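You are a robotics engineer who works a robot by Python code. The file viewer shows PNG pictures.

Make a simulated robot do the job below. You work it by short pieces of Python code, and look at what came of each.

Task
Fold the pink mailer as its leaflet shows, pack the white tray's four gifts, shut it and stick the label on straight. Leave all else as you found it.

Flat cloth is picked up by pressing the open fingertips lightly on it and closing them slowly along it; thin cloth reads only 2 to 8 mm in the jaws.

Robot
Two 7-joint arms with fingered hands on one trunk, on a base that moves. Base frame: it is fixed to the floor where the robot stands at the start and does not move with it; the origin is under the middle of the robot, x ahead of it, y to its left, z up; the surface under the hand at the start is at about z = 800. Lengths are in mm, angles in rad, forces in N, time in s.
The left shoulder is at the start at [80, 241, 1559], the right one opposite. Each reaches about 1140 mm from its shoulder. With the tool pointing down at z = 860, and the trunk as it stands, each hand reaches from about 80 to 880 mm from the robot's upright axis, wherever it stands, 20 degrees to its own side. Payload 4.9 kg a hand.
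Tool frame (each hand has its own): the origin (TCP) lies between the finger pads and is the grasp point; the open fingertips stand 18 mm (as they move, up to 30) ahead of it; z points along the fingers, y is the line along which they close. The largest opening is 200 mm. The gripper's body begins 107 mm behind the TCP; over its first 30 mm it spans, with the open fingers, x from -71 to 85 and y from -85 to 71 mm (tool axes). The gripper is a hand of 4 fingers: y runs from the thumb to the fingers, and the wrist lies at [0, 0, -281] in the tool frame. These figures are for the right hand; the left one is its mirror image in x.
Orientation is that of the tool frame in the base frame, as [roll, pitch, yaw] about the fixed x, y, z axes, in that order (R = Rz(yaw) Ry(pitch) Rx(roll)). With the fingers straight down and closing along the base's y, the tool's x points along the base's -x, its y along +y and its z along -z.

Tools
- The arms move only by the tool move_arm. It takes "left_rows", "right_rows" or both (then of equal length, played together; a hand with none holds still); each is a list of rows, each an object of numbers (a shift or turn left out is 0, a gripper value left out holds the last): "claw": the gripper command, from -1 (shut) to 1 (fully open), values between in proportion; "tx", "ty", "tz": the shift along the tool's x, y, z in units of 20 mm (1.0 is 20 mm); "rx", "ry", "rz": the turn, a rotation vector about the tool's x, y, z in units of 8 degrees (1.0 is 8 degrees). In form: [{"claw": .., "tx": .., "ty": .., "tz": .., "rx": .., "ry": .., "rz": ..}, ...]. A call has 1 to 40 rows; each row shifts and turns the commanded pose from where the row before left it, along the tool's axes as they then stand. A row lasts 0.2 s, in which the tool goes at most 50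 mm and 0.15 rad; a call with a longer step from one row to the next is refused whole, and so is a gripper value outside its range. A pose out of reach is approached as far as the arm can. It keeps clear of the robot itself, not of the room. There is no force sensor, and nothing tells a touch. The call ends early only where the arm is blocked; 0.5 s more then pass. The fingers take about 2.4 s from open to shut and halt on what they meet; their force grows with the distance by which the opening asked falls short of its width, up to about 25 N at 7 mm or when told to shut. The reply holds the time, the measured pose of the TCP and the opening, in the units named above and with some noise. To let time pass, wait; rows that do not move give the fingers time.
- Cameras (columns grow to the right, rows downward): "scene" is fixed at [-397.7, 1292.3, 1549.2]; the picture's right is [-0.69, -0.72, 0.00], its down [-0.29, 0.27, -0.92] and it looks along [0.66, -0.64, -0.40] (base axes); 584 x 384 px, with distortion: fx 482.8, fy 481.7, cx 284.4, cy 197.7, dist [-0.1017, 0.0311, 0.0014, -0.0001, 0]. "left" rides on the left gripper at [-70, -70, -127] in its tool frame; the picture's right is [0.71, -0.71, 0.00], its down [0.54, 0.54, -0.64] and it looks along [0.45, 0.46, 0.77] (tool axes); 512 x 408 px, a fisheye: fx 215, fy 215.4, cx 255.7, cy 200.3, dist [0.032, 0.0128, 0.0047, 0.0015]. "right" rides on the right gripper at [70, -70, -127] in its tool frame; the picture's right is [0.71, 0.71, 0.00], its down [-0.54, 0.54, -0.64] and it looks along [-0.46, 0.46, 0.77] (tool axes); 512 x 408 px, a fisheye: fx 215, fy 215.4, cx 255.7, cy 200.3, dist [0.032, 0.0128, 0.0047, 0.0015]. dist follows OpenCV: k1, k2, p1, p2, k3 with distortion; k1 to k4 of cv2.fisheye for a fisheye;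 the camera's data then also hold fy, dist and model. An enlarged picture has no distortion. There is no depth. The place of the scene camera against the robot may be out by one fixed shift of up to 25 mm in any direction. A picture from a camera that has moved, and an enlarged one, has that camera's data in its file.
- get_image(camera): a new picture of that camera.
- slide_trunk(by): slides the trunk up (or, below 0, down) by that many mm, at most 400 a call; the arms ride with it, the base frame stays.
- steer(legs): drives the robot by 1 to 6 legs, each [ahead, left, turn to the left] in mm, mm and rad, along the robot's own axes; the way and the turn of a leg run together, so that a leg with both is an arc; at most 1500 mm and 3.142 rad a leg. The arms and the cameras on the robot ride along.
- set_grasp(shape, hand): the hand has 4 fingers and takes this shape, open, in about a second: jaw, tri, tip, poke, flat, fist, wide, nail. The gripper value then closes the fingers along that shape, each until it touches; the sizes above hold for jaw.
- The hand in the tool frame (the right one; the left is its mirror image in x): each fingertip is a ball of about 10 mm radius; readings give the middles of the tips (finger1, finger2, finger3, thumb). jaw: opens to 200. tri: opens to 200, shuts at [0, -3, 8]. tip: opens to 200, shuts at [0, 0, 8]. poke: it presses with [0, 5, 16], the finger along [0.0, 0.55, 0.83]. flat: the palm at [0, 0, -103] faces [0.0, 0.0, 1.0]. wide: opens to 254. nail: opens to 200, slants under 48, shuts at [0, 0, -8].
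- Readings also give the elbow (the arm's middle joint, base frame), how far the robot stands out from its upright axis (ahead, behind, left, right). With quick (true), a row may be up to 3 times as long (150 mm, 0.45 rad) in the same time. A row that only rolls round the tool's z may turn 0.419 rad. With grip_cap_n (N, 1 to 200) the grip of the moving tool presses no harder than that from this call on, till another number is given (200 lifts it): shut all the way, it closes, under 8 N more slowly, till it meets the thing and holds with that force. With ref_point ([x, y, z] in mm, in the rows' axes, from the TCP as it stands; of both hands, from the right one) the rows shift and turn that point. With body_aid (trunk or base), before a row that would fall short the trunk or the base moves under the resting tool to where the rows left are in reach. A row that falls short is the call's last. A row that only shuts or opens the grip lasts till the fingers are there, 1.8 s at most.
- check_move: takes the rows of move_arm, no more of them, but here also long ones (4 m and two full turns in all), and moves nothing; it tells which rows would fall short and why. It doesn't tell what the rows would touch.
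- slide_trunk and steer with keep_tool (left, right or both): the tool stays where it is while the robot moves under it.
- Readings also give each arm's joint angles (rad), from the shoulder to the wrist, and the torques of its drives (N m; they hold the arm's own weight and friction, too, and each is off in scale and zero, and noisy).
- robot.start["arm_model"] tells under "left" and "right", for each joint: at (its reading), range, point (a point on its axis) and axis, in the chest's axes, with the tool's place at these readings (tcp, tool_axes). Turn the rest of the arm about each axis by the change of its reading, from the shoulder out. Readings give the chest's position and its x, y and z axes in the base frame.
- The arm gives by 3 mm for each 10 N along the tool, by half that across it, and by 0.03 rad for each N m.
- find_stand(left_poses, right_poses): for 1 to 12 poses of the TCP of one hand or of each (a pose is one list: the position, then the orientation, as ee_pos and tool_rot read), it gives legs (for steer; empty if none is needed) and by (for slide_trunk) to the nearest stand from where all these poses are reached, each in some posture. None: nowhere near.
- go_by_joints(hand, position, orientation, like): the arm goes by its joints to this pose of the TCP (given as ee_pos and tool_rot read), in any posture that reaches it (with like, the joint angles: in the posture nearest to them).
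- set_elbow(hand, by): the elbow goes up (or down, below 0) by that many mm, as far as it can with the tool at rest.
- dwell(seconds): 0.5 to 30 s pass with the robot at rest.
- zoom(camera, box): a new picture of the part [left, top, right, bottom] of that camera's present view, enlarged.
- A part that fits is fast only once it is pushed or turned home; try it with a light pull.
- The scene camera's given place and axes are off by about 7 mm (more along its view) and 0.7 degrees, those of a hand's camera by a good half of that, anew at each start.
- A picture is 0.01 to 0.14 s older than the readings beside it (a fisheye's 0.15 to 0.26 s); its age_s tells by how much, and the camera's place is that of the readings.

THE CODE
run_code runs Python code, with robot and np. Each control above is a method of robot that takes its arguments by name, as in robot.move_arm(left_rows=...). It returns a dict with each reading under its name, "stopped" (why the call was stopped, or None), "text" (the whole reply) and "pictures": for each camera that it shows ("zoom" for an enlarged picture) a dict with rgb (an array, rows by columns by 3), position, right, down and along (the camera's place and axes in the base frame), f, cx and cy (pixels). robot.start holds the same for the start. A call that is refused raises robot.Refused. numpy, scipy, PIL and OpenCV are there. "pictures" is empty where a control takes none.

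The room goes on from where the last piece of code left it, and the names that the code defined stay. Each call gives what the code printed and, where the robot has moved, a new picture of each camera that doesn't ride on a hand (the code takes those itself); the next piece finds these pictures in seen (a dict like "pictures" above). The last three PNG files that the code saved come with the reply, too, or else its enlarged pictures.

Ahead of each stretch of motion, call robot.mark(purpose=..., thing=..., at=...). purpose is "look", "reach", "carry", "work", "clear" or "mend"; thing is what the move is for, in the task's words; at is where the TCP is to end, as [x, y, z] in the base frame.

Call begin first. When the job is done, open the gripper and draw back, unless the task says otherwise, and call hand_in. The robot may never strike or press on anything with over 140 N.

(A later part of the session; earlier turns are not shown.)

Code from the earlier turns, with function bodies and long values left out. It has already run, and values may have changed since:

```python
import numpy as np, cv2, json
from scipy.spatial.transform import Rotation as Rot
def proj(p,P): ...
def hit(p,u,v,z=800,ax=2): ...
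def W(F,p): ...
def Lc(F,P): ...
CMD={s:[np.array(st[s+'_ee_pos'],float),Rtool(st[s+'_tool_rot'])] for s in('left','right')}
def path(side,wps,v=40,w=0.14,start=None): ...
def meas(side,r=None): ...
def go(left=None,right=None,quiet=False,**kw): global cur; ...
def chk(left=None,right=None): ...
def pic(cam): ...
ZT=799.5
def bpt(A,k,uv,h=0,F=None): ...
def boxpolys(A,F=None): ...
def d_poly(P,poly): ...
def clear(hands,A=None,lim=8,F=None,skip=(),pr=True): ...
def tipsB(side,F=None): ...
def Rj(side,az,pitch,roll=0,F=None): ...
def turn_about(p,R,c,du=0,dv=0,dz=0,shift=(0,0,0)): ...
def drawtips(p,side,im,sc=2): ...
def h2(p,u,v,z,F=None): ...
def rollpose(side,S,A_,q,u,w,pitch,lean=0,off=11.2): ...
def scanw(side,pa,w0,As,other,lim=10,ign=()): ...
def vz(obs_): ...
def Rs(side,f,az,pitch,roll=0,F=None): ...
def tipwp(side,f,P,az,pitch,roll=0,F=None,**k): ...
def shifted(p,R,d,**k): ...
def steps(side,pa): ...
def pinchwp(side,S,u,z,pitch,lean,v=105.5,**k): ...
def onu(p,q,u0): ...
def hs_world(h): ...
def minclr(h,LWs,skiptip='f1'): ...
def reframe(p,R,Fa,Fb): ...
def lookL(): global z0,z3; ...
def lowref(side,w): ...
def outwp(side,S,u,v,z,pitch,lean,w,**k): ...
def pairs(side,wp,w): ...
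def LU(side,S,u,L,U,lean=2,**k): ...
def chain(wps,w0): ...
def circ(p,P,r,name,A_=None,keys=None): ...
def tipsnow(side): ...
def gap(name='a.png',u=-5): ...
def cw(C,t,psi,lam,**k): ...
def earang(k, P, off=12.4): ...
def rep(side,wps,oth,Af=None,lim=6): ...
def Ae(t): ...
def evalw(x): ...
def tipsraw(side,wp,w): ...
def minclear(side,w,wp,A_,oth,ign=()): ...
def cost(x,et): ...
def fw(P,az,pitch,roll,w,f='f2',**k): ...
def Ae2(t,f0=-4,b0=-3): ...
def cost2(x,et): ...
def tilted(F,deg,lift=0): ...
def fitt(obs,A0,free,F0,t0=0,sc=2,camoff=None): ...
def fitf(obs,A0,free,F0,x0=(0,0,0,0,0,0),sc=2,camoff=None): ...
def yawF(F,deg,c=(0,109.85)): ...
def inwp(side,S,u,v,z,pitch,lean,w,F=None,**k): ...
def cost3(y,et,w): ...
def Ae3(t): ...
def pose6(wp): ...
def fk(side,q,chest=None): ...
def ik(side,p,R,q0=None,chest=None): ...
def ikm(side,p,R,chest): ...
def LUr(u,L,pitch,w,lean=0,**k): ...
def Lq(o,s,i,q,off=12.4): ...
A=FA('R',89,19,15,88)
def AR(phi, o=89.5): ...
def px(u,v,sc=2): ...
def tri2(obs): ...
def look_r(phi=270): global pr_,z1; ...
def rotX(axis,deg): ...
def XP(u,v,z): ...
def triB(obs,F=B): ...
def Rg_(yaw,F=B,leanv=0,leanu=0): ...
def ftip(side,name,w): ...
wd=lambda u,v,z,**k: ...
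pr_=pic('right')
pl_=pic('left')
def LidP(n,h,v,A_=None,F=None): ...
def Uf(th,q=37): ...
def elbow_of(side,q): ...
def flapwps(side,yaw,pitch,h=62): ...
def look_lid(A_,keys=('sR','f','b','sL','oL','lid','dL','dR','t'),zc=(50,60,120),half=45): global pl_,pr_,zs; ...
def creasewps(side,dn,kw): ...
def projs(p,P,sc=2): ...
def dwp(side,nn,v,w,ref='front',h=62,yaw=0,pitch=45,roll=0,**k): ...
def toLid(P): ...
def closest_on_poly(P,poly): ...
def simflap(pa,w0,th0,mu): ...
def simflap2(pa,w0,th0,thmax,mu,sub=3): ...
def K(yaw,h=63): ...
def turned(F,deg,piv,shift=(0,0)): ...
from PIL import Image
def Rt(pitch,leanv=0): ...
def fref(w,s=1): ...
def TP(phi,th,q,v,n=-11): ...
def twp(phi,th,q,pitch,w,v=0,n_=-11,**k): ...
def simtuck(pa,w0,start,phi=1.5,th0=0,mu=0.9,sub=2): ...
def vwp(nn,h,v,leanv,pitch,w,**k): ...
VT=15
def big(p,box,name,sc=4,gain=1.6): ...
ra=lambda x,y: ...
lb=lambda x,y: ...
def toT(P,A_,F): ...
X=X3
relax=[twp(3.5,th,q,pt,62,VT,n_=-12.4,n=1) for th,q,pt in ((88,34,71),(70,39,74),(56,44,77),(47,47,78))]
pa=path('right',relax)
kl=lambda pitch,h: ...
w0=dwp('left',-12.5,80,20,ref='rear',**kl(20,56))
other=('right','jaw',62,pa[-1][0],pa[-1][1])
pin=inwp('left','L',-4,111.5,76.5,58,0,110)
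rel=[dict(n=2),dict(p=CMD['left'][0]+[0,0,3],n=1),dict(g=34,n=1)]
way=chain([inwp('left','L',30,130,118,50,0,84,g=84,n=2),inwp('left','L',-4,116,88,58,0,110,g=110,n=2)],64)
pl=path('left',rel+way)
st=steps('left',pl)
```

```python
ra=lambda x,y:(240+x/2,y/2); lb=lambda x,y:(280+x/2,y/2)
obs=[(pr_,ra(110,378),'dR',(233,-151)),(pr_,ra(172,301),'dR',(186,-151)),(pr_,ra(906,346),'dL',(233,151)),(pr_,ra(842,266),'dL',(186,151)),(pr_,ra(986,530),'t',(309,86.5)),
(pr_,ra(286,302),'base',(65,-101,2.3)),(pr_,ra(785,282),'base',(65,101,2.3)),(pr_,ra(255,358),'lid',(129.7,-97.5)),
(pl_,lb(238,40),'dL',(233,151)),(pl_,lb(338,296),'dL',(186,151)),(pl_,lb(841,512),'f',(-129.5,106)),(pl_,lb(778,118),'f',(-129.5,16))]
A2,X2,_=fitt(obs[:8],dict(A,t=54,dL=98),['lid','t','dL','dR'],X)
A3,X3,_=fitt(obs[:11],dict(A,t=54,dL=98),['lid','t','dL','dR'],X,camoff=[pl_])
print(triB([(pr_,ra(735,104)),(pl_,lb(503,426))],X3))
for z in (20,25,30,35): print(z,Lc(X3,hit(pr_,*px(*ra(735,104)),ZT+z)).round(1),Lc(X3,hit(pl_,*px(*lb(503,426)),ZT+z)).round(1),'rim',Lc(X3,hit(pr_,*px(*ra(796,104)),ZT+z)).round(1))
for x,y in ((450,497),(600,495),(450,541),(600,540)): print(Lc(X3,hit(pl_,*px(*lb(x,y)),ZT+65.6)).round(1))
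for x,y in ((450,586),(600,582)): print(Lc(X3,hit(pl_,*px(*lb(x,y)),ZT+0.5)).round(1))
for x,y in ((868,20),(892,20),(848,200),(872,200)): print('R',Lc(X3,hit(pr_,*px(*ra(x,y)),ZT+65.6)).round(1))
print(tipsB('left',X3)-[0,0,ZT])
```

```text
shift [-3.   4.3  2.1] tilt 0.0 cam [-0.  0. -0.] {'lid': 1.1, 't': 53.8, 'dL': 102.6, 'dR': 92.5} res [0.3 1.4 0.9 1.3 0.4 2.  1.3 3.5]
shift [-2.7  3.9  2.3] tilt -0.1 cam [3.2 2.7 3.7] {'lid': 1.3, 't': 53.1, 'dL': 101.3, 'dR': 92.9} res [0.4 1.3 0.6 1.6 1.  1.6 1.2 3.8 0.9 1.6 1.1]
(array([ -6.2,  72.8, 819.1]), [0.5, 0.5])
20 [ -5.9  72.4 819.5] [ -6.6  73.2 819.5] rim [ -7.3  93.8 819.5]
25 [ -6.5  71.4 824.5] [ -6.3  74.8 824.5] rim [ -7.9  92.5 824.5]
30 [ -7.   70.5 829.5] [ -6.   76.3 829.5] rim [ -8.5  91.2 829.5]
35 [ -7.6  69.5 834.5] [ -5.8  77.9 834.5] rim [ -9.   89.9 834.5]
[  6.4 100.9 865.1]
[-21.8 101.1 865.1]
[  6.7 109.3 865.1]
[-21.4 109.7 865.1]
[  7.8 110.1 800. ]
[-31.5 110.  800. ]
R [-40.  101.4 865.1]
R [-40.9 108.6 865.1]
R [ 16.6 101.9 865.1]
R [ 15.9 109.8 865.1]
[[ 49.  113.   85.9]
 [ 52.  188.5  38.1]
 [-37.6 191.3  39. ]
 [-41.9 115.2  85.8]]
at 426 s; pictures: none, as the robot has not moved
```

```python
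X=X3; A.update(lid=1.3,t=53.5,dL=101.5,dR=93)
for a,b in (((565,203),(355,232)),((665,200),(358,358))):
    print(triB([(pr_,ra(*a)),(pl_,lb(*b))],X))
for x,y in ((640,218),(652,342)): print(Lc(X,hit(pl_,*px(*lb(x,y)),ZT+20)).round(1))
def fwp(u,v,z,pitch,w,**k):
    R=Rj('left',-90,pitch); r=ftip('left','f1',w); return dict(p=XP(u,v,z)-R@r,R=R,ref=r,**k)
wps=chain([fwp(0,112,100,72,130,g=130,n=2),fwp(-40,90,88,90,150,g=150,n=3),fwp(-40,88.5,15,90,150,n=3),fwp(24,88.5,15,90,150,n=5)],110)
pl=path('left',wps); print(steps('left',pl))
other=('right','jaw',62,*meas('right')[:2])
scanw('left',pl,110,A,other,lim=10)
chk(pl,None)
```

```text
(array([ 30.8,  13.8, 813.9]), [1.7, 1.7])
(array([ 30.3,  50.4, 812.8]), [1.5, 1.5])
[-44.5  14.9 819.5]
[-44.7  50.8 819.5]
[(31, np.float64(7.1)), (31, np.float64(7.1)), (16, np.float64(6.0)), (17, np.float64(6.0)), (17, np.float64(6.0)), (24, np.float64(0.0)), (24, np.float64(0.0)), (24, np.float64(0.0)), (13, np.float64(0.0)), (13, np.float64(0.0)), (13, np.float64(0.0)), (13, np.float64(0.0)), (13, np.float64(0.0))]
0 120 []
1 130 []
2 137 []
3 143 []
4 150 []
5 150 [(1.7, 'l:f1.tip', 'iL'), (1.8, 'l:f1.tip', 'sL'), (5.0, 'l:f1.tip', 'eFL'), (8.1, 'l:f1.tip', 'oL')]
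6 150 [(2.2, 'l:f1.tip', 'iL'), (5.3, 'l:f1.tip', 'eFL'), (5.4, 'l:f1.mid', 'sL'), (8.6, 'l:f1.tip', 'oL')]
7 150 [(2.7, 'l:f1.tip', 'base'), (2.8, 'l:f1.tip', 'iL'), (5.0, 'l:f1.tip', 'table'), (5.8, 'l:f1.tip', 'eFL'), (6.7, 'l:f1.mid', 'sL'), (9.1, 'l:f1.tip', 'oL')]
8 150 [(2.7, 'l:f1.tip', 'base'), (2.8, 'l:f1.tip', 'iL'), (5.0, 'l:f1.tip', 'table'), (5.8, 'l:f1.tip', 'eFL'), (6.7, 'l:f1.mid', 'sL'), (9.1, 'l:f1.tip', 'oL')]
9 150 [(2.7, 'l:f1.tip', 'base'), (2.8, 'l:f1.tip', 'iL'), (5.0, 'l:f1.tip', 'table'), (5.8, 'l:f1.tip', 'eFL'), (6.7, 'l:f1.mid', 'sL'), (9.1, 'l:f1.tip', 'oL')]
10 150 [(2.7, 'l:f1.tip', 'base'), (2.7, 'l:f1.tip', 'iL'), (5.0, 'l:f1.tip', 'table'), (6.2, 'l:f1.tip', 'eFL'), (6.7, 'l:f1.mid', 'sL'), (7.2, 'l:f1.tip', 'eBL')]
11 150 [(2.7, 'l:f1.tip', 'base'), (2.7, 'l:f1.tip', 'iL'), (5.0, 'l:f1.tip', 'table'), (5.8, 'l:f1.tip', 'eBL'), (6.7, 'l:f1.mid', 'sL'), (9.1, 'l:f1.tip', 'oL')]
12 150 [(-0.9, 'l:f1.prox', 'dL'), (2.7, 'l:f1.tip', 'base'), (2.7, 'l:f1.tip', 'iL'), (5.0, 'l:f1.tip', 'table'), (5.8, 'l:f1.tip', 'eBL'), (6.7, 'l:f1.mid', 'sL')]
every row is in reach
left fingertips at the last pose, as now bent (base frame): [[496.0, 452.0, 814.0], [456.0, 532.0, 814.0], [376.0, 491.0, 814.0], [416.0, 410.0, 814.0]]
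at 426 s; pictures: scene
```

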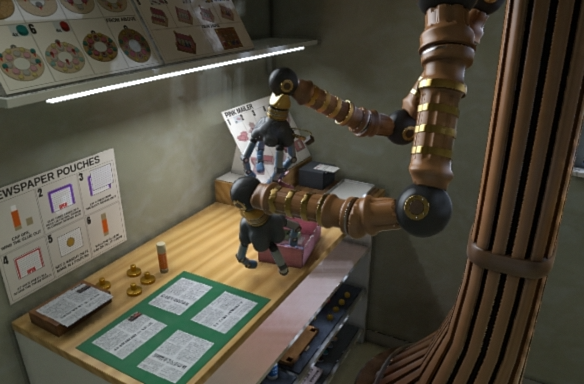

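```python
wps=chain([fwp(0,110,100,72,130,g=130,n=2),fwp(-41,86,88,90,150,g=150,n=3),fwp(-41,86.5,40,90,150,n=2),fwp(-40,87.5,19,90,150,n=2)],110)
pl=path('left',wps)
robot.mark(purpose='mend',thing='balm, in the way of the left dust flap',at=pl[-1][0].tolist())
go(pl,None)
look_lid(A,zc=(0,50,60),half=110)
```

```text
t 428.6 stopped: None
left B [-176.9  134.6  823.2] err [-0.7  0.7 -3.3] [-0.   0.2 -0.2] w 146.7 tips [[-83.8, 0.0, 8.1], [0.3, 84.5, 7.6], [84.6, 0.3, 7.8], [0.1, -85.0, 7.6]] 
    q [-1.14, -0.593, 0.688, 1.986, 0.363, -1.51, 1.491] tq [-0.61, -7.73, 6.25, 11.61, -0.14, -0.07, 0.34] elbow [-542.  326. 1171.]
right B [  25.5   29.7 1044.9] err [ 0.6  0.1 -2.2] [-0.2 -0.   0.1] w 61.7 tips [[40.8, 0.3, 8.0], [-0.5, 41.6, 8.3], [-41.2, 0.1, 8.0], [-0.1, -40.7, 8.8]] 
    q [-0.487, 0.396, -0.314, 1.691, -0.007, -1.899, -0.147] tq [0.8, 25.71, 3.14, 14.18, -0.85, -0.01, 0.13] elbow [-297. -264. 1160.]
[[ -41.7   89.    15.3]
 [ -41.   208.2   15.9]
 [-160.1  208.6   16.2]
 [-161.1   88.6   16.3]]
[[ 53.7  38.  231.5]
 [110.8  35.8 243.4]
 [108.  -22.2 243.7]
 [ 51.5 -19.9 230.9]]
at 429 s; pictures: scene, a.png, b.png, c.png
```

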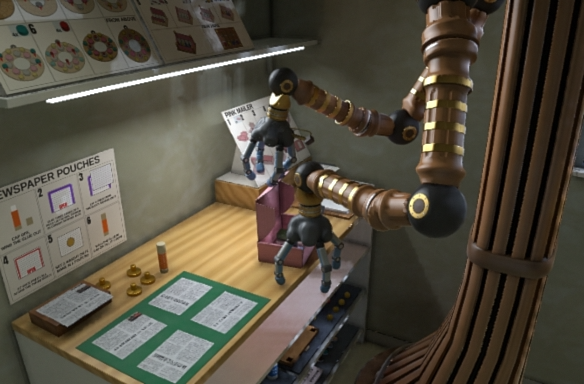

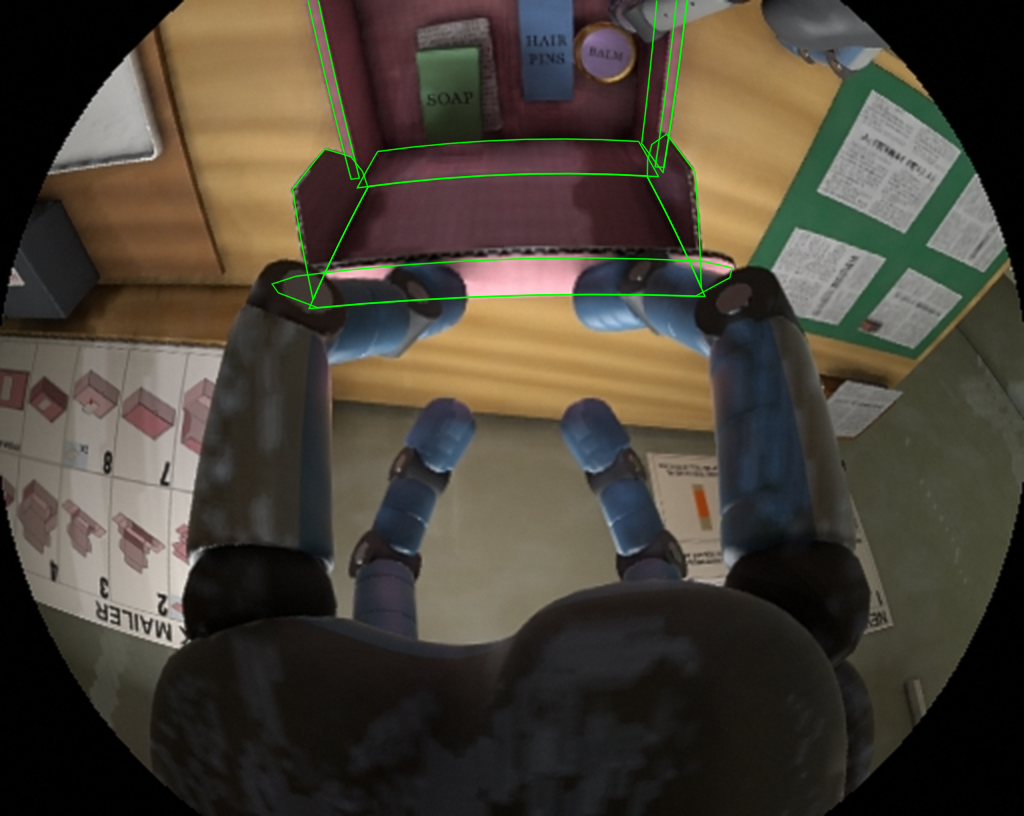

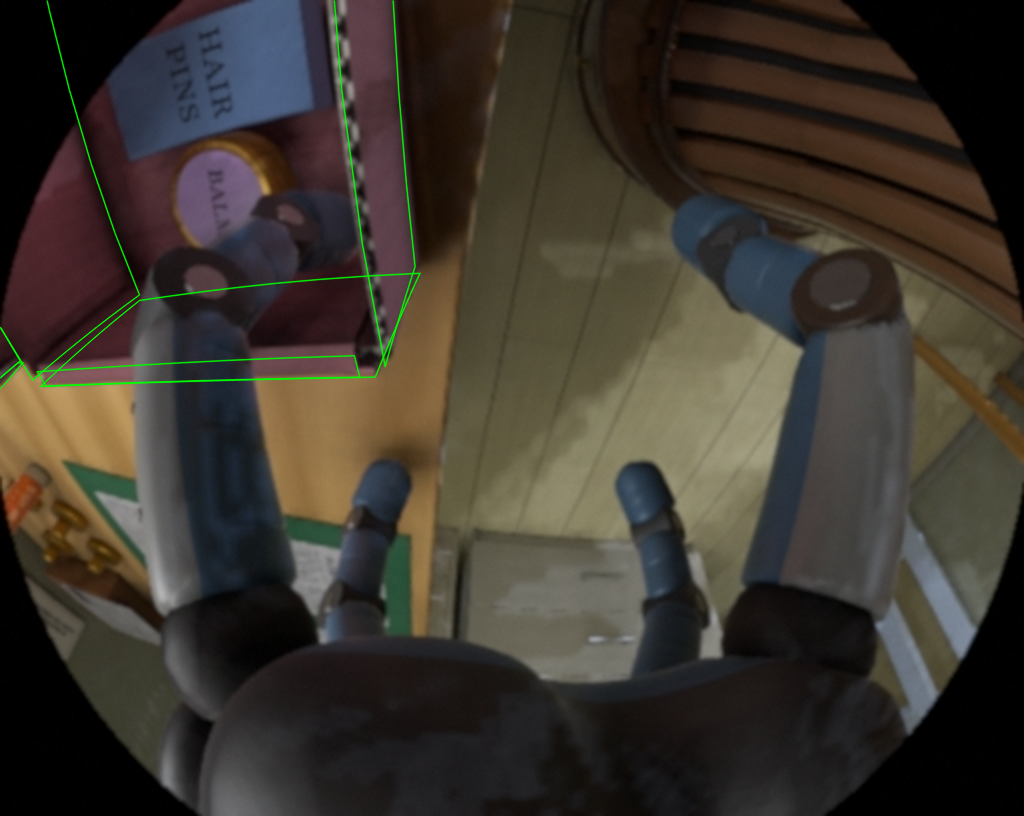

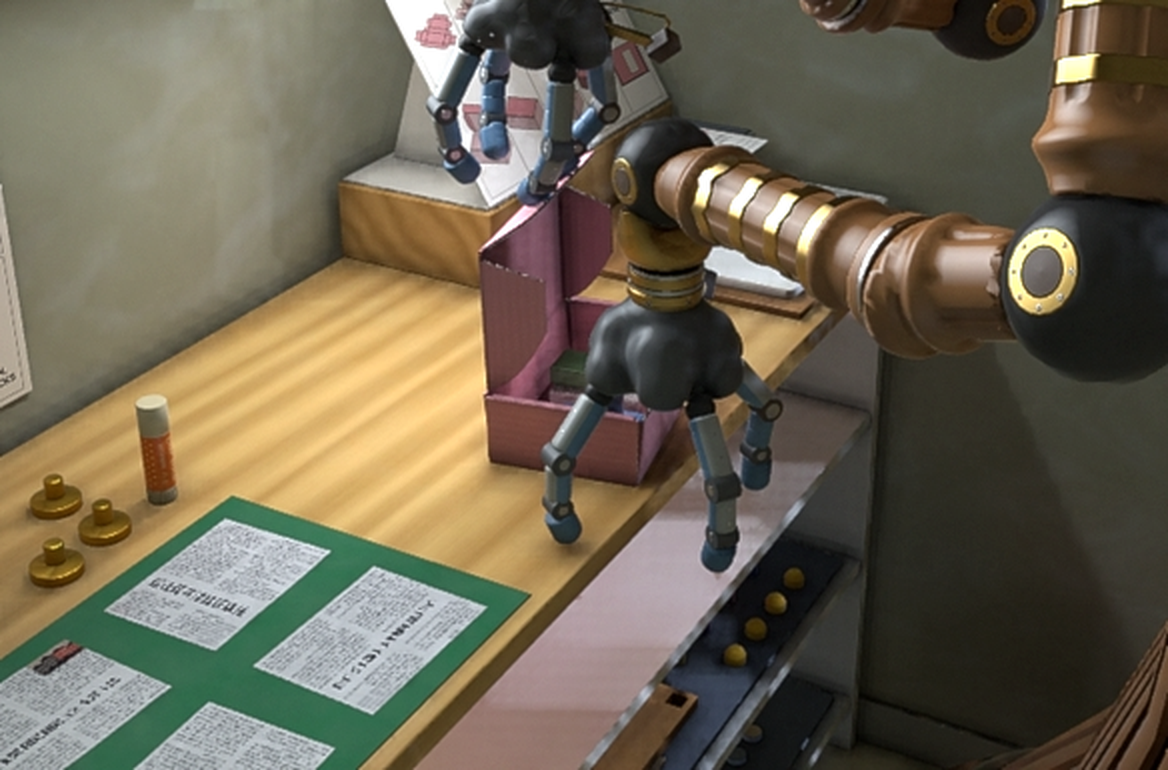

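```python
wps=[fwp(-33,87,21.5,90,150,n=1),fwp(20,87,21,90,150,n=5)]
pl=path('left',wps)
robot.mark(purpose='mend',thing='balm, in the way of the left dust flap',at=pl[-1][0].tolist())
go(pl,None)
look_lid(A,zc=(0,50,60),half=110)
```

```text
t 430.8 stopped: None
left B [-116.1  144.8  826.3] err [ 1.   0.4 -2.2] [-0.1  0.1 -0.2] w 146.7 tips [[-83.8, 0.0, 8.1], [0.3, 84.5, 7.6], [84.6, 0.3, 7.8], [0.1, -85.0, 7.6]] 
    q [-1.241, -0.485, 0.883, 1.885, 0.368, -1.562, 1.384] tq [-0.93, -6.54, 6.97, 11.44, -0.07, -0.24, 0.35] elbow [-503.  295. 1151.]
right B [  25.6   29.6 1044.8] err [ 0.7  0.1 -2.3] [-0.2 -0.   0.1] w 61.7 tips [[40.8, 0.3, 8.0], [-0.5, 41.6, 8.3], [-41.2, 0.1, 8.0], [-0.1, -40.7, 8.8]] 
    q [-0.489, 0.396, -0.314, 1.691, -0.007, -1.901, -0.147] tq [0.98, 25.26, 2.94, 14.41, -0.89, 0.13, 0.22] elbow [-297. -264. 1160.]
[[ 20.   87.8  18.6]
 [ 20.6 207.   19. ]
 [-98.5 207.5  19.1]
 [-99.5  87.4  19.4]]
[[ 53.8  38.  231.4]
 [110.9  35.8 243.3]
 [108.1 -22.3 243.6]
 [ 51.6 -19.9 230.8]]
at 431 s; pictures: scene, a.png, b.png, c.png
```

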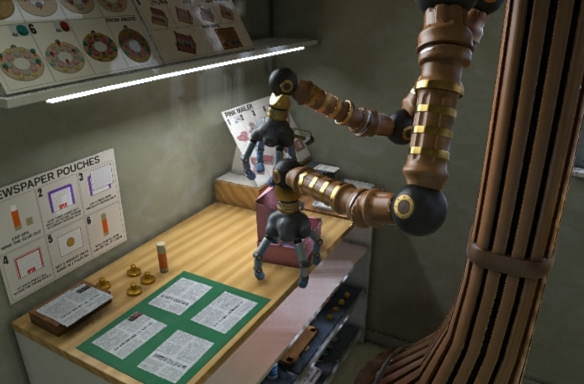

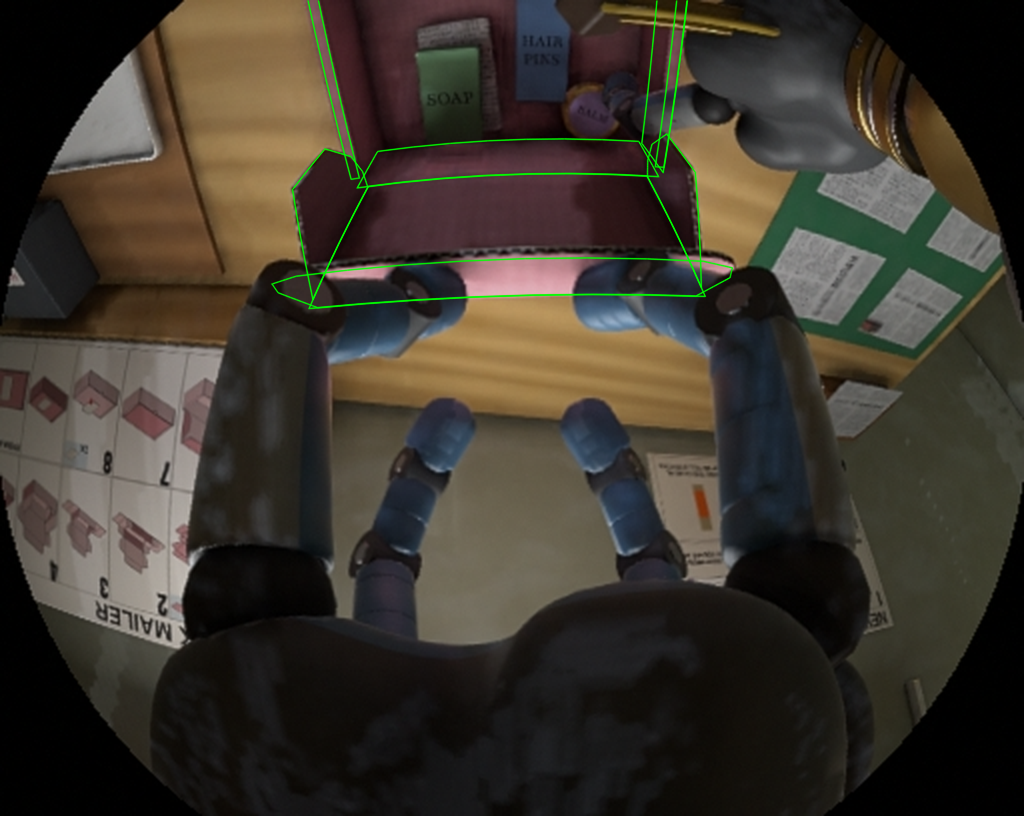

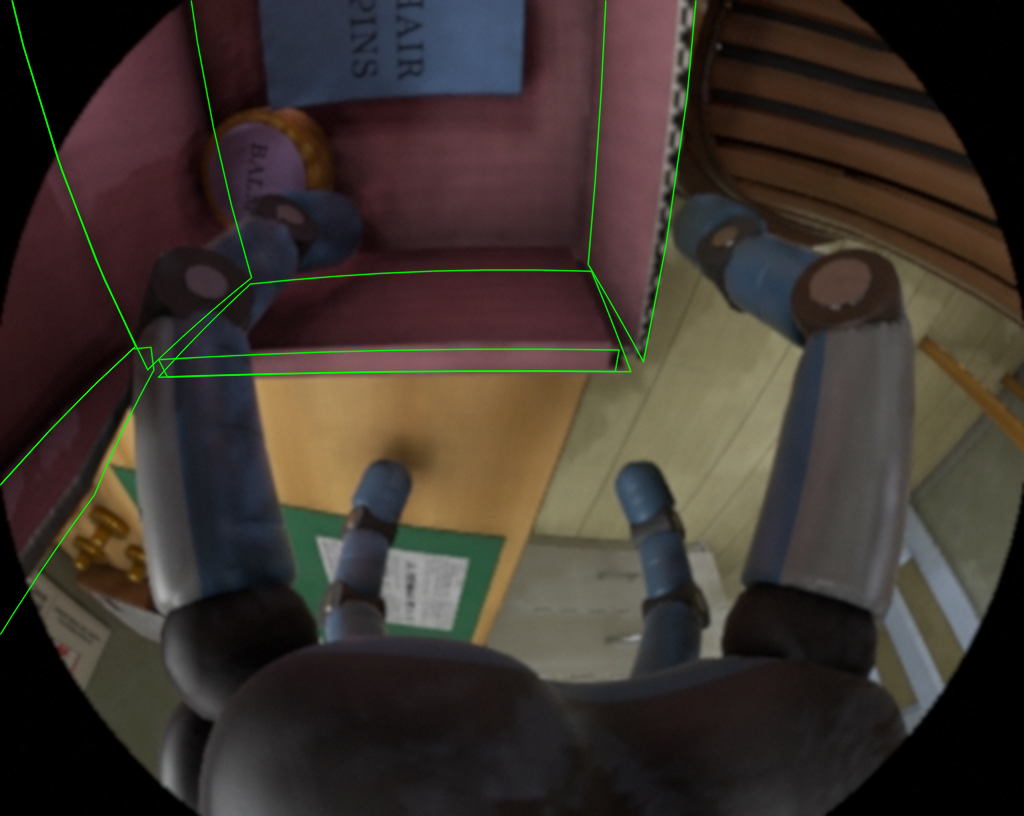

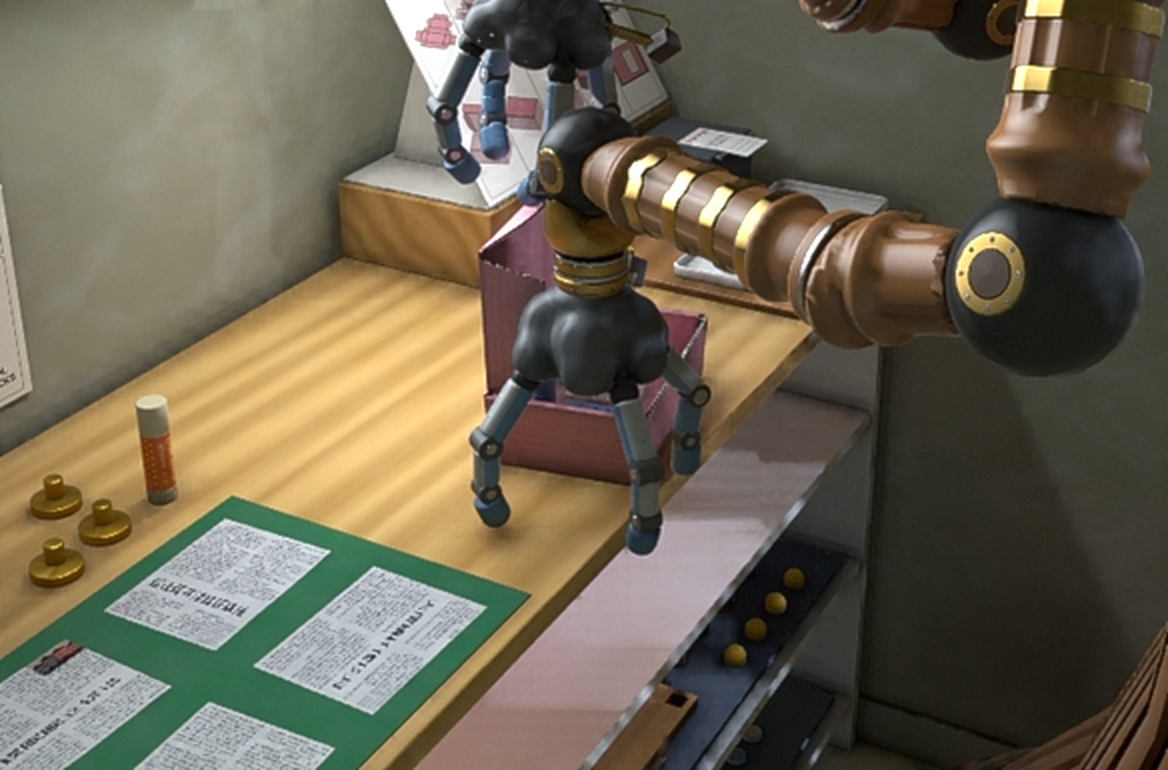

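```python
cb=Lc(X,hit(pr_,*px(593.5,111),ZT+20)); print(cb.round(1)); print(triB([(pr_,(593.5,111)),(pl_,(257,176))],X))
ang=np.radians(np.arange(0,360,5))
for dl in (98,102,106,110):
    m=1e9
    for phi in np.arange(70,96,2.):
        poly=boxpolys(dict(A,lid=phi,dL=dl),X)['dL']
        P=np.array([XP(cb[0]+21.5*np.cos(a),cb[1]+21.5*np.sin(a),z) for a in ang for z in (20,15,10)])
        m=min(m,d_poly(P,poly).min())
    print(dl,round(m-1.2,1))
```

```text
[ 38.4  64.7 819.5]
(array([ 36.3,  63.3, 827.1]), [0.2, 0.3])
98 3.8
102 1.2
106 -1.0
110 -2.3
at 431 s; pictures: none, as the robot has not moved
```

```python
wps=chain([fwp(24,80,21,90,150,n=2),fwp(16,84,26,90,150,n=1),fwp(8,84,84,88,150,n=2),fwp(26,112,98,74,126,g=126,n=2),inwp('left','L',-4,111,86,58,0,110,g=110,n=3)],150)
pl=path('left',wps); st=steps('left',pl); print(st)
scanw('left',pl,150,A,other,lim=6)
assert max(s[1] for s in st)<8.5 and max(s[0] for s in st)<50
```

```text
[(4, np.float64(0.0)), (4, np.float64(0.0)), (10, np.float64(0.0)), (28, np.float64(1.0)), (28, np.float64(1.0)), (17, np.float64(7.0)), (16, np.float64(7.0)), (11, np.float64(5.3)), (11, np.float64(5.3)), (11, np.float64(5.3))]
0 150 [(-1.7, 'l:f1.prox', 'dL')]
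1 150 [(-3.0, 'l:f1.prox', 'dL')]
2 150 [(1.4, 'l:f1.prox', 'dL')]
3 150 [(-4.3, 'l:f1.prox', 'dL')]
4 150 [(-2.1, 'l:f1.prox', 'dL')]
5 138 [(-3.6, 'l:f1.prox', 'dL')]
6 126 []
7 121 []
8 115 []
9 110 []
at 431 s; pictures: none, as the robot has not moved
```

```python
wps=chain([fwp(23,80,21,90,150,n=2),fwp(4,84,28,90,150,n=1),fwp(-10,85,84,88,150,n=2),fwp(12,117,97,74,126,g=126,n=2),inwp('left','L',-4,111,86,58,0,110,g=110,n=3)],150)
pl=path('left',wps); st=steps('left',pl); print(st)
scanw('left',pl,150,A,other,lim=6)
assert max(s[1] for s in st)<8.5 and max(s[0] for s in st)<50
robot.mark(purpose='mend',thing='balm, in the way of the left dust flap',at=pl[1][0].tolist())
go(pl[:2],None,quiet=True)
pr_=pic('right'); 
robot.mark(purpose='reach',thing='left wall of the pink mailer, to hold it',at=pl[-1][0].tolist())
go(pl[2:],None)
look_lid(A,zc=(0,50,60),half=110)
```

```text
[(4, np.float64(0.0)), (4, np.float64(0.0)), (21, np.float64(0.0)), (28, np.float64(1.0)), (28, np.float64(1.0)), (19, np.float64(7.0)), (19, np.float64(7.0)), (15, np.float64(5.3)), (15, np.float64(5.3)), (15, np.float64(5.3))]
0 150 [(-1.2, 'l:f1.prox', 'dL')]
1 150 [(-2.1, 'l:f1.prox', 'dL')]
2 150 []
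3 150 []
4 150 []
5 138 [(5.1, 'l:f1.prox', 'dL')]
6 126 []
7 121 []
8 115 []
9 110 []
t 433.9 stopped: None
left B [-82.  159.9 866.2] err [ 0.9  1.8 -1.7] [ 0.1  0.  -0.3] w 108.3 tips [[-63.8, 0.3, 8.2], [0.4, 63.9, 8.1], [64.2, 0.0, 8.0], [-0.5, -63.7, 8.3]] 
    q [-1.114, -0.487, 1.117, 1.772, 0.979, -1.433, 0.956] tq [-0.4, -9.62, 7.41, 11.22, 1.03, 0.13, 0.38] elbow [-524.  301. 1158.]
right B [  25.4   29.6 1045. ] err [ 0.5  0.  -2.1] [-0.2 -0.1  0.1] w 61.7 tips [[40.8, 0.3, 8.0], [-0.5, 41.6, 8.3], [-41.2, 0.1, 8.0], [-0.1, -40.7, 8.8]] 
    q [-0.487, 0.396, -0.314, 1.693, -0.007, -1.901, -0.148] tq [0.55, 25.17, 3.02, 14.13, -0.83, 0.06, 0.17] elbow [-297. -264. 1160.]
[[ 42.3 113.1  83.5]
 [ 42.3 189.9  35.8]
 [-48.  190.4  35.9]
 [-47.7 113.2  83.6]]
[[ 53.5  38.  231.6]
 [110.7  35.8 243.5]
 [107.8 -22.3 243.8]
 [ 51.4 -19.9 231. ]]
at 434 s; pictures: scene, a.png, b.png, c.png
```

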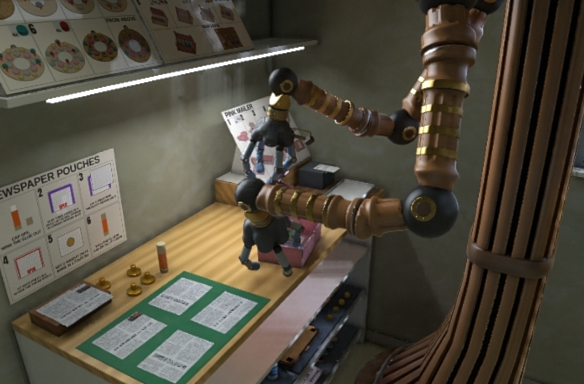

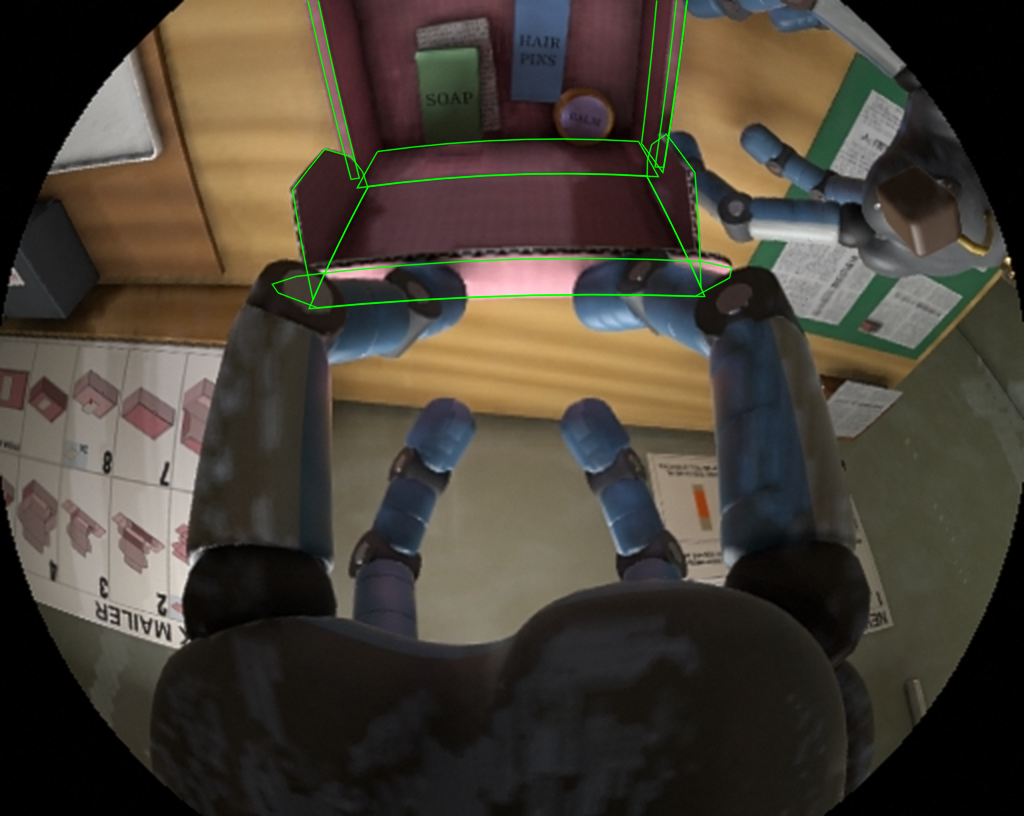

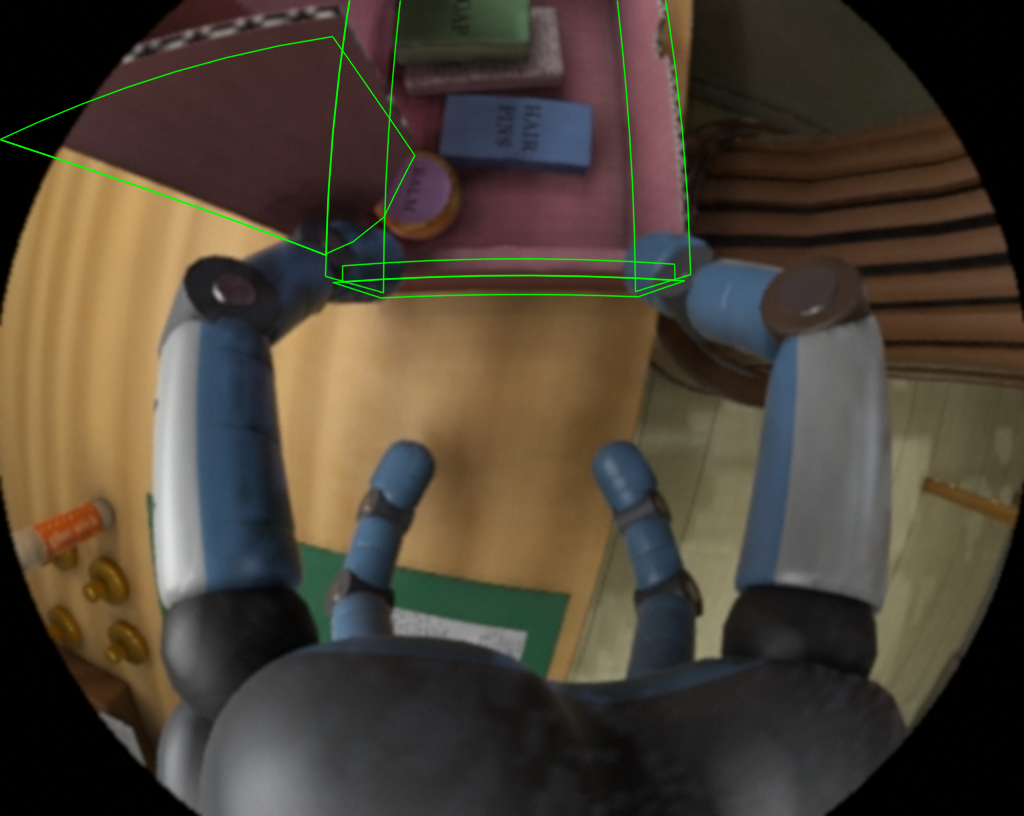

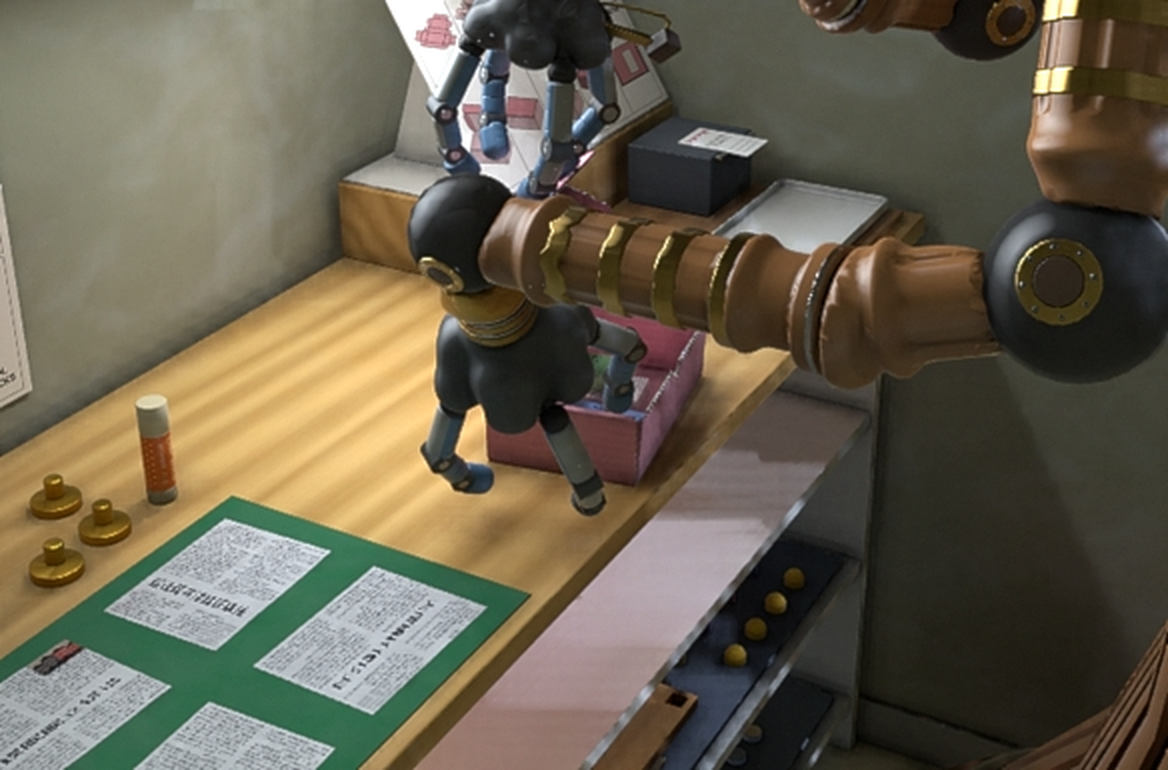

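```python
import cv2
print(Lc(X,hit(pr_,*px(585,117),ZT+20)).round(1))
def circ(p,name,side,box,sc=4,gain=1.7,keys=('sL',),A_=None):
    x0,y0,x1,y1=box
    im=np.clip(cv2.resize(p['rgb'],None,fx=sc,fy=sc,interpolation=cv2.INTER_CUBIC)*gain,0,255).astype('uint8').copy()
    for t in W(X,tipsB(side,X)):
        d=t-p['position']; d/=np.linalg.norm(d); a=np.cross(d,[0.3,0.2,1]); a/=np.linalg.norm(a); b=np.cross(d,a)
        for s in np.linspace(0,6.28,24):
            u=np.ravel(proj(p,t+10*(a*np.cos(s)+b*np.sin(s)))); cv2.circle(im,(int((u[0]+.5)*sc),int((u[1]+.5)*sc)),1,(255,255,0),-1)
    for v in (101.25,109.85):
        for u_ in np.linspace(-64,64,30):
            u=np.ravel(proj(p,XP(u_,v,65.6))); cv2.circle(im,(int((u[0]+.5)*sc),int((u[1]+.5)*sc)),1,(0,255,0),-1)
    Image.fromarray(im[y0*sc//2:y1*sc//2,x0*sc//2:x1*sc//2]).save(name)
circ(pr_,'a.png','left',(560,0,860,220),8)
circ(pl_,'b.png','left',(280,180,780,520),4)
```

```text
[ 43.1  58.8 819.5]
at 434 s; pictures: a.png, b.png
```

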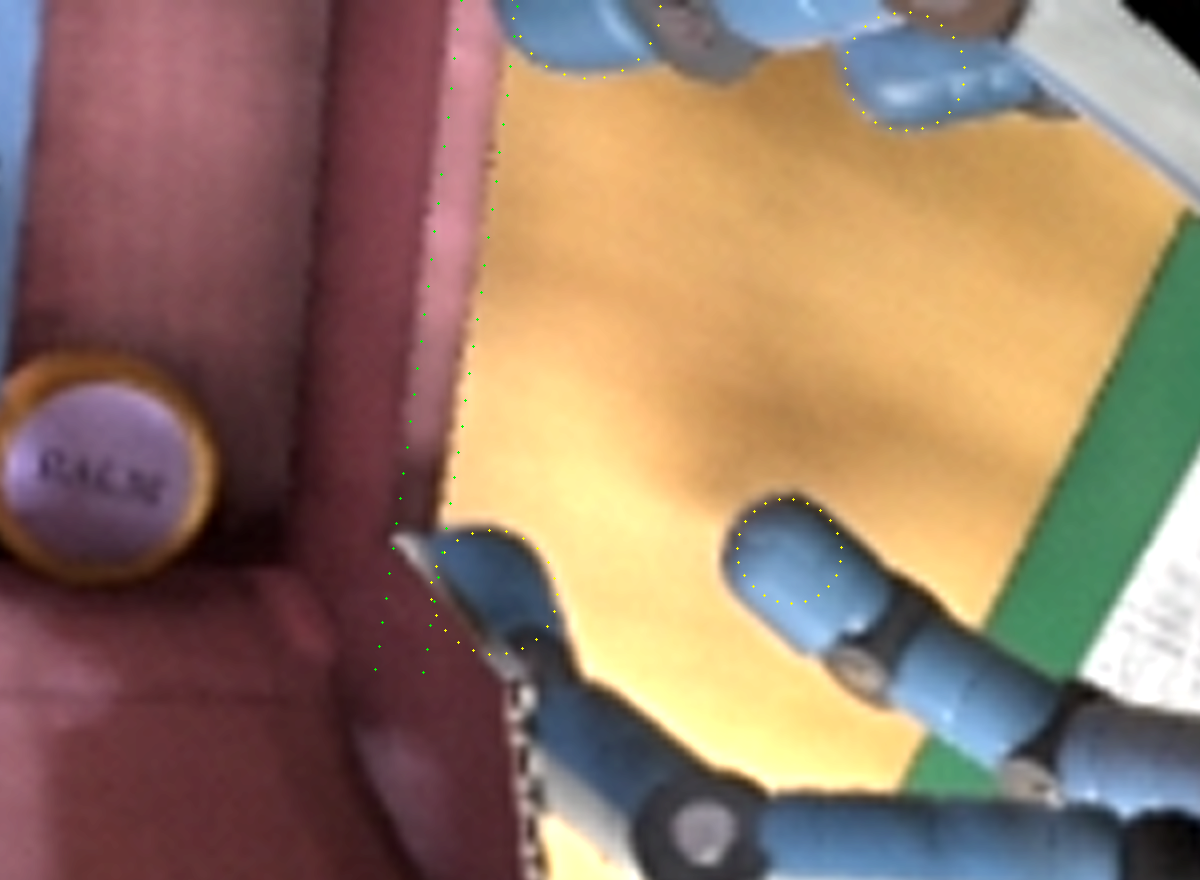

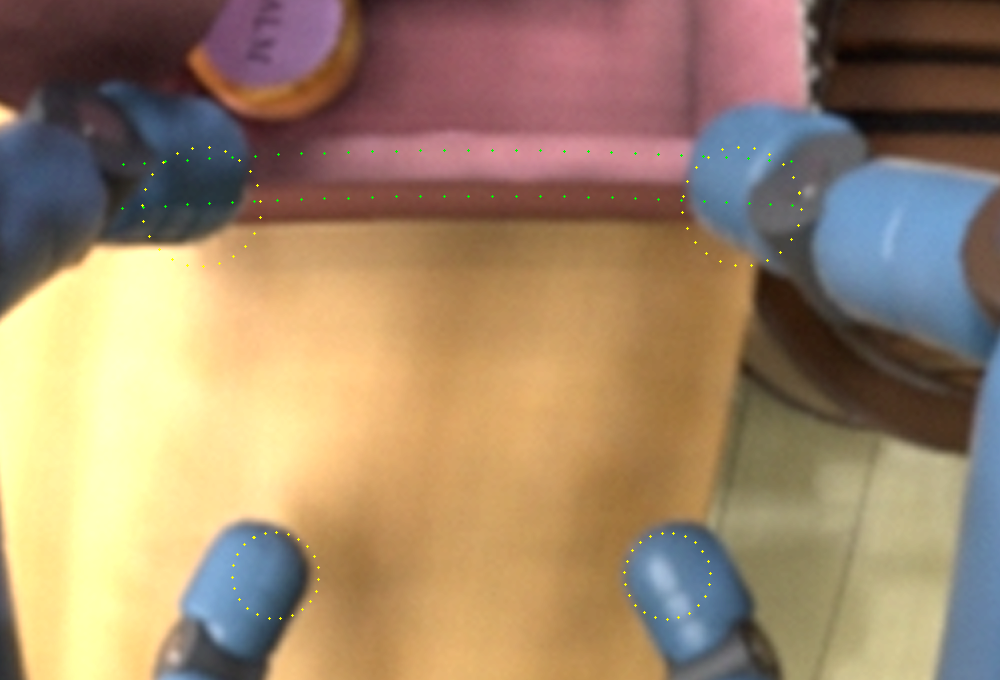

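```python
tp=W(X,tipsB('right',X)); print([toT(t,A,X).round(1) for t in tp])
seq=[(5,55,45,77),(14,58,43,74),(24,63,40.5,71),(34,69,38,67),(43,77,35,63),(51,86,32,60),(58,95,29,57),(65,100,27,56),(72,100,25.5,56)]
cl=[twp(ph,th,q,pt,62,VT,n_=-12.3,n=1) for ph,th,q,pt in seq]
pa=path('right',cl); print(steps('right',pa))
pinw=[inwp('left','L',-4,110,80,58,0,110,n=1),inwp('left','L',-4,108.5,73,58,0,110,n=2)]
pl=path('left',pinw); pin=inwp('left','L',-4,112,77.5,58,0,110)
other=('left','jaw',110,pin['p'],pin['R'])
scanw('right',pa,62,[dict(A,lid=s[0],t=s[1]) for s in seq],other,lim=16)
for s in seq: print(s,Lc(X,bpt(dict(A,lid=s[0],t=s[1]),'t',(315,0),0,X)).round(1)-[0,0,ZT])
chk(pl,pa)
```

```text
[array([ 44.6, -14.5]), array([  8.2, -60.2]), array([ 10.7, -58.5]), array([ 45.9, -12.7])]
[(15, np.float64(2.5)), (27, np.float64(3.0)), (30, np.float64(3.0)), (29, np.float64(4.0)), (25, np.float64(4.0)), (22, np.float64(3.0)), (17, np.float64(3.0)), (16, np.float64(1.0)), (15, np.float64(0.0))]
0 62 [(1.1, 'r:th.tip', 't')]
1 62 [(1.1, 'r:th.tip', 't')]
2 62 [(1.1, 'r:th.tip', 't')]
3 62 [(1.1, 'r:f1.tip', 't')]
4 62 [(1.2, 'r:f1.tip', 't'), (15.6, 'r:f2.tip', 'lid'), (38.7, 'f2.prox', 'cam')]
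5 62 [(1.1, 'r:f1.tip', 't'), (13.4, 'r:f2.tip', 'lid'), (36.4, 'f2.prox', 'cam')]
6 62 [(1.2, 'r:f1.tip', 't'), (13.2, 'r:f2.tip', 'lid'), (39.5, 'f2.prox', 'cam')]
7 62 [(1.1, 'r:th.tip', 't'), (12.0, 'r:f3.tip', 'lid')]
8 62 [(1.2, 'r:th.tip', 't'), (10.0, 'r:f3.tip', 'lid')]
(5, 55, 45, 77) [ 23.1  -0.  224.6]
(14, 58, 43, 74) [ -2.6   0.  212.3]
(24, 63, 40.5, 71) [-28.1   0.  192.3]
(34, 69, 38, 67) [-48.2   0.  167.1]
(43, 77, 35, 63) [-59.9  -0.  139.7]
(51, 86, 32, 60) [-63.6  -0.  113.6]
(58, 95, 29, 57) [-61.4  -0.   91.4]
(65, 100, 27, 56) [-59.1   0.   73.2]
(72, 100, 25.5, 56) [-59.2   0.   57.2]
every row is in reach
left fingertips at the last pose, as now bent (base frame): [[522.0, 471.0, 871.0], [488.0, 540.0, 823.0], [407.0, 499.0, 823.0], [441.0, 430.0, 871.0]]
right fingertips at the last pose, as now bent (base frame): [[457.0, 364.0, 889.0], [500.0, 386.0, 921.0], [526.0, 334.0, 921.0], [483.0, 313.0, 889.0]]
at 434 s; pictures: scene
```

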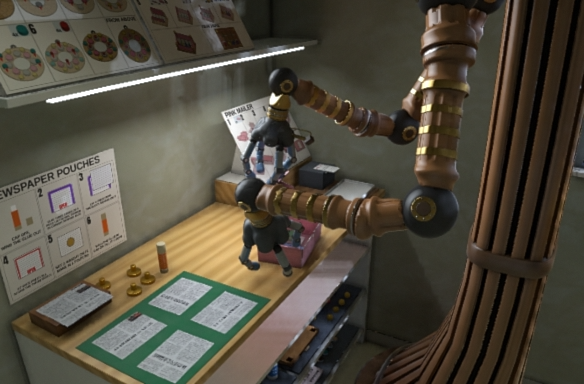

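```python
robot.mark(purpose='work',thing='left wall of the pink mailer, held down',at=pl[-1][0].tolist())
go(pl,None)
print(tipsB('left')-[0,0,ZT])
e=meas('left')[0][2]-CMD['left'][0][2]; print(e)
if e>2.0:
    robot.mark(purpose='work',thing='lid of the pink mailer',at=pa[6][0].tolist())
    go(None,pa[:6])
look_lid(dict(A,lid=51,t=86),zc=(0,0,80),half=110)
```

```text
t 435.0 stopped: None
left B [-80.9 156.9 857.6] err [1.5 1.2 2.7] [-0.6 -0.9  0.1] w 110.7 tips [[-65.6, -0.6, 7.5], [-0.4, 65.6, 8.0], [64.2, 0.0, 8.0], [-0.6, -64.5, 7.9]] 
    q [-1.101, -0.476, 1.108, 1.745, 0.986, -1.407, 0.93] tq [-2.12, -7.94, 4.03, 8.08, 0.1, -0.37, 0.49] elbow [-526.  297. 1153.]
right B [  25.2   29.8 1044.9] err [ 0.3  0.3 -2.2] [-0.2 -0.   0.1] w 61.7 tips [[40.8, 0.3, 8.0], [-0.5, 41.6, 8.3], [-41.2, 0.1, 8.0], [-0.1, -40.7, 8.8]] 
    q [-0.487, 0.396, -0.314, 1.691, -0.007, -1.899, -0.148] tq [0.61, 25.47, 3.4, 13.97, -0.79, 0.08, 0.2] elbow [-295. -262. 1160.]
[[ 43.5 109.3  77.7]
 [ 44.7 187.2  27. ]
 [-47.3 186.5  26.3]
 [-47.6 109.6  75.8]]
2.6717330700931825
t 436.7 stopped: None
left B [-81.2 156.1 857.3] err [1.3 0.5 2.4] [-0.8 -1.   0. ] w 110.4 tips [[-65.4, -0.1, 8.1], [-0.4, 65.6, 8.0], [64.2, 0.0, 8.0], [-0.6, -64.5, 7.9]] 
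    q [-1.103, -0.475, 1.112, 1.742, 0.99, -1.403, 0.923] tq [-1.52, -8.61, 4.68, 7.69, -0.3, -0.46, 0.53] elbow [-524.  294. 1154.]
right B [-87.9  17.3 959. ] err [-2.9  1.2 -1.6] [-0.2  0.2  0.6] w 62.1 tips [[40.5, -0.7, 8.1], [-0.5, 41.6, 8.3], [-41.2, 0.1, 8.0], [-0.6, -41.3, 7.4]] 
    q [-0.524, -0.019, -0.436, 1.913, -0.36, -1.508, -0.073] tq [1.54, 13.4, 2.28, 14.26, -1.43, 0.85, 0.09] elbow [-460. -343. 1114.]
[[ 43.3 108.7  76.9]
 [ 44.5 186.3  26.7]
 [-47.6 185.7  25.7]
 [-48.1 109.   75.5]]
[[-56.4  44.6 138. ]
 [ -5.1  46.1 167. ]
 [ -5.2 -12.  167.1]
 [-55.8 -13.2 138.9]]
at 437 s; pictures: scene, a.png, b.png, c.png
```

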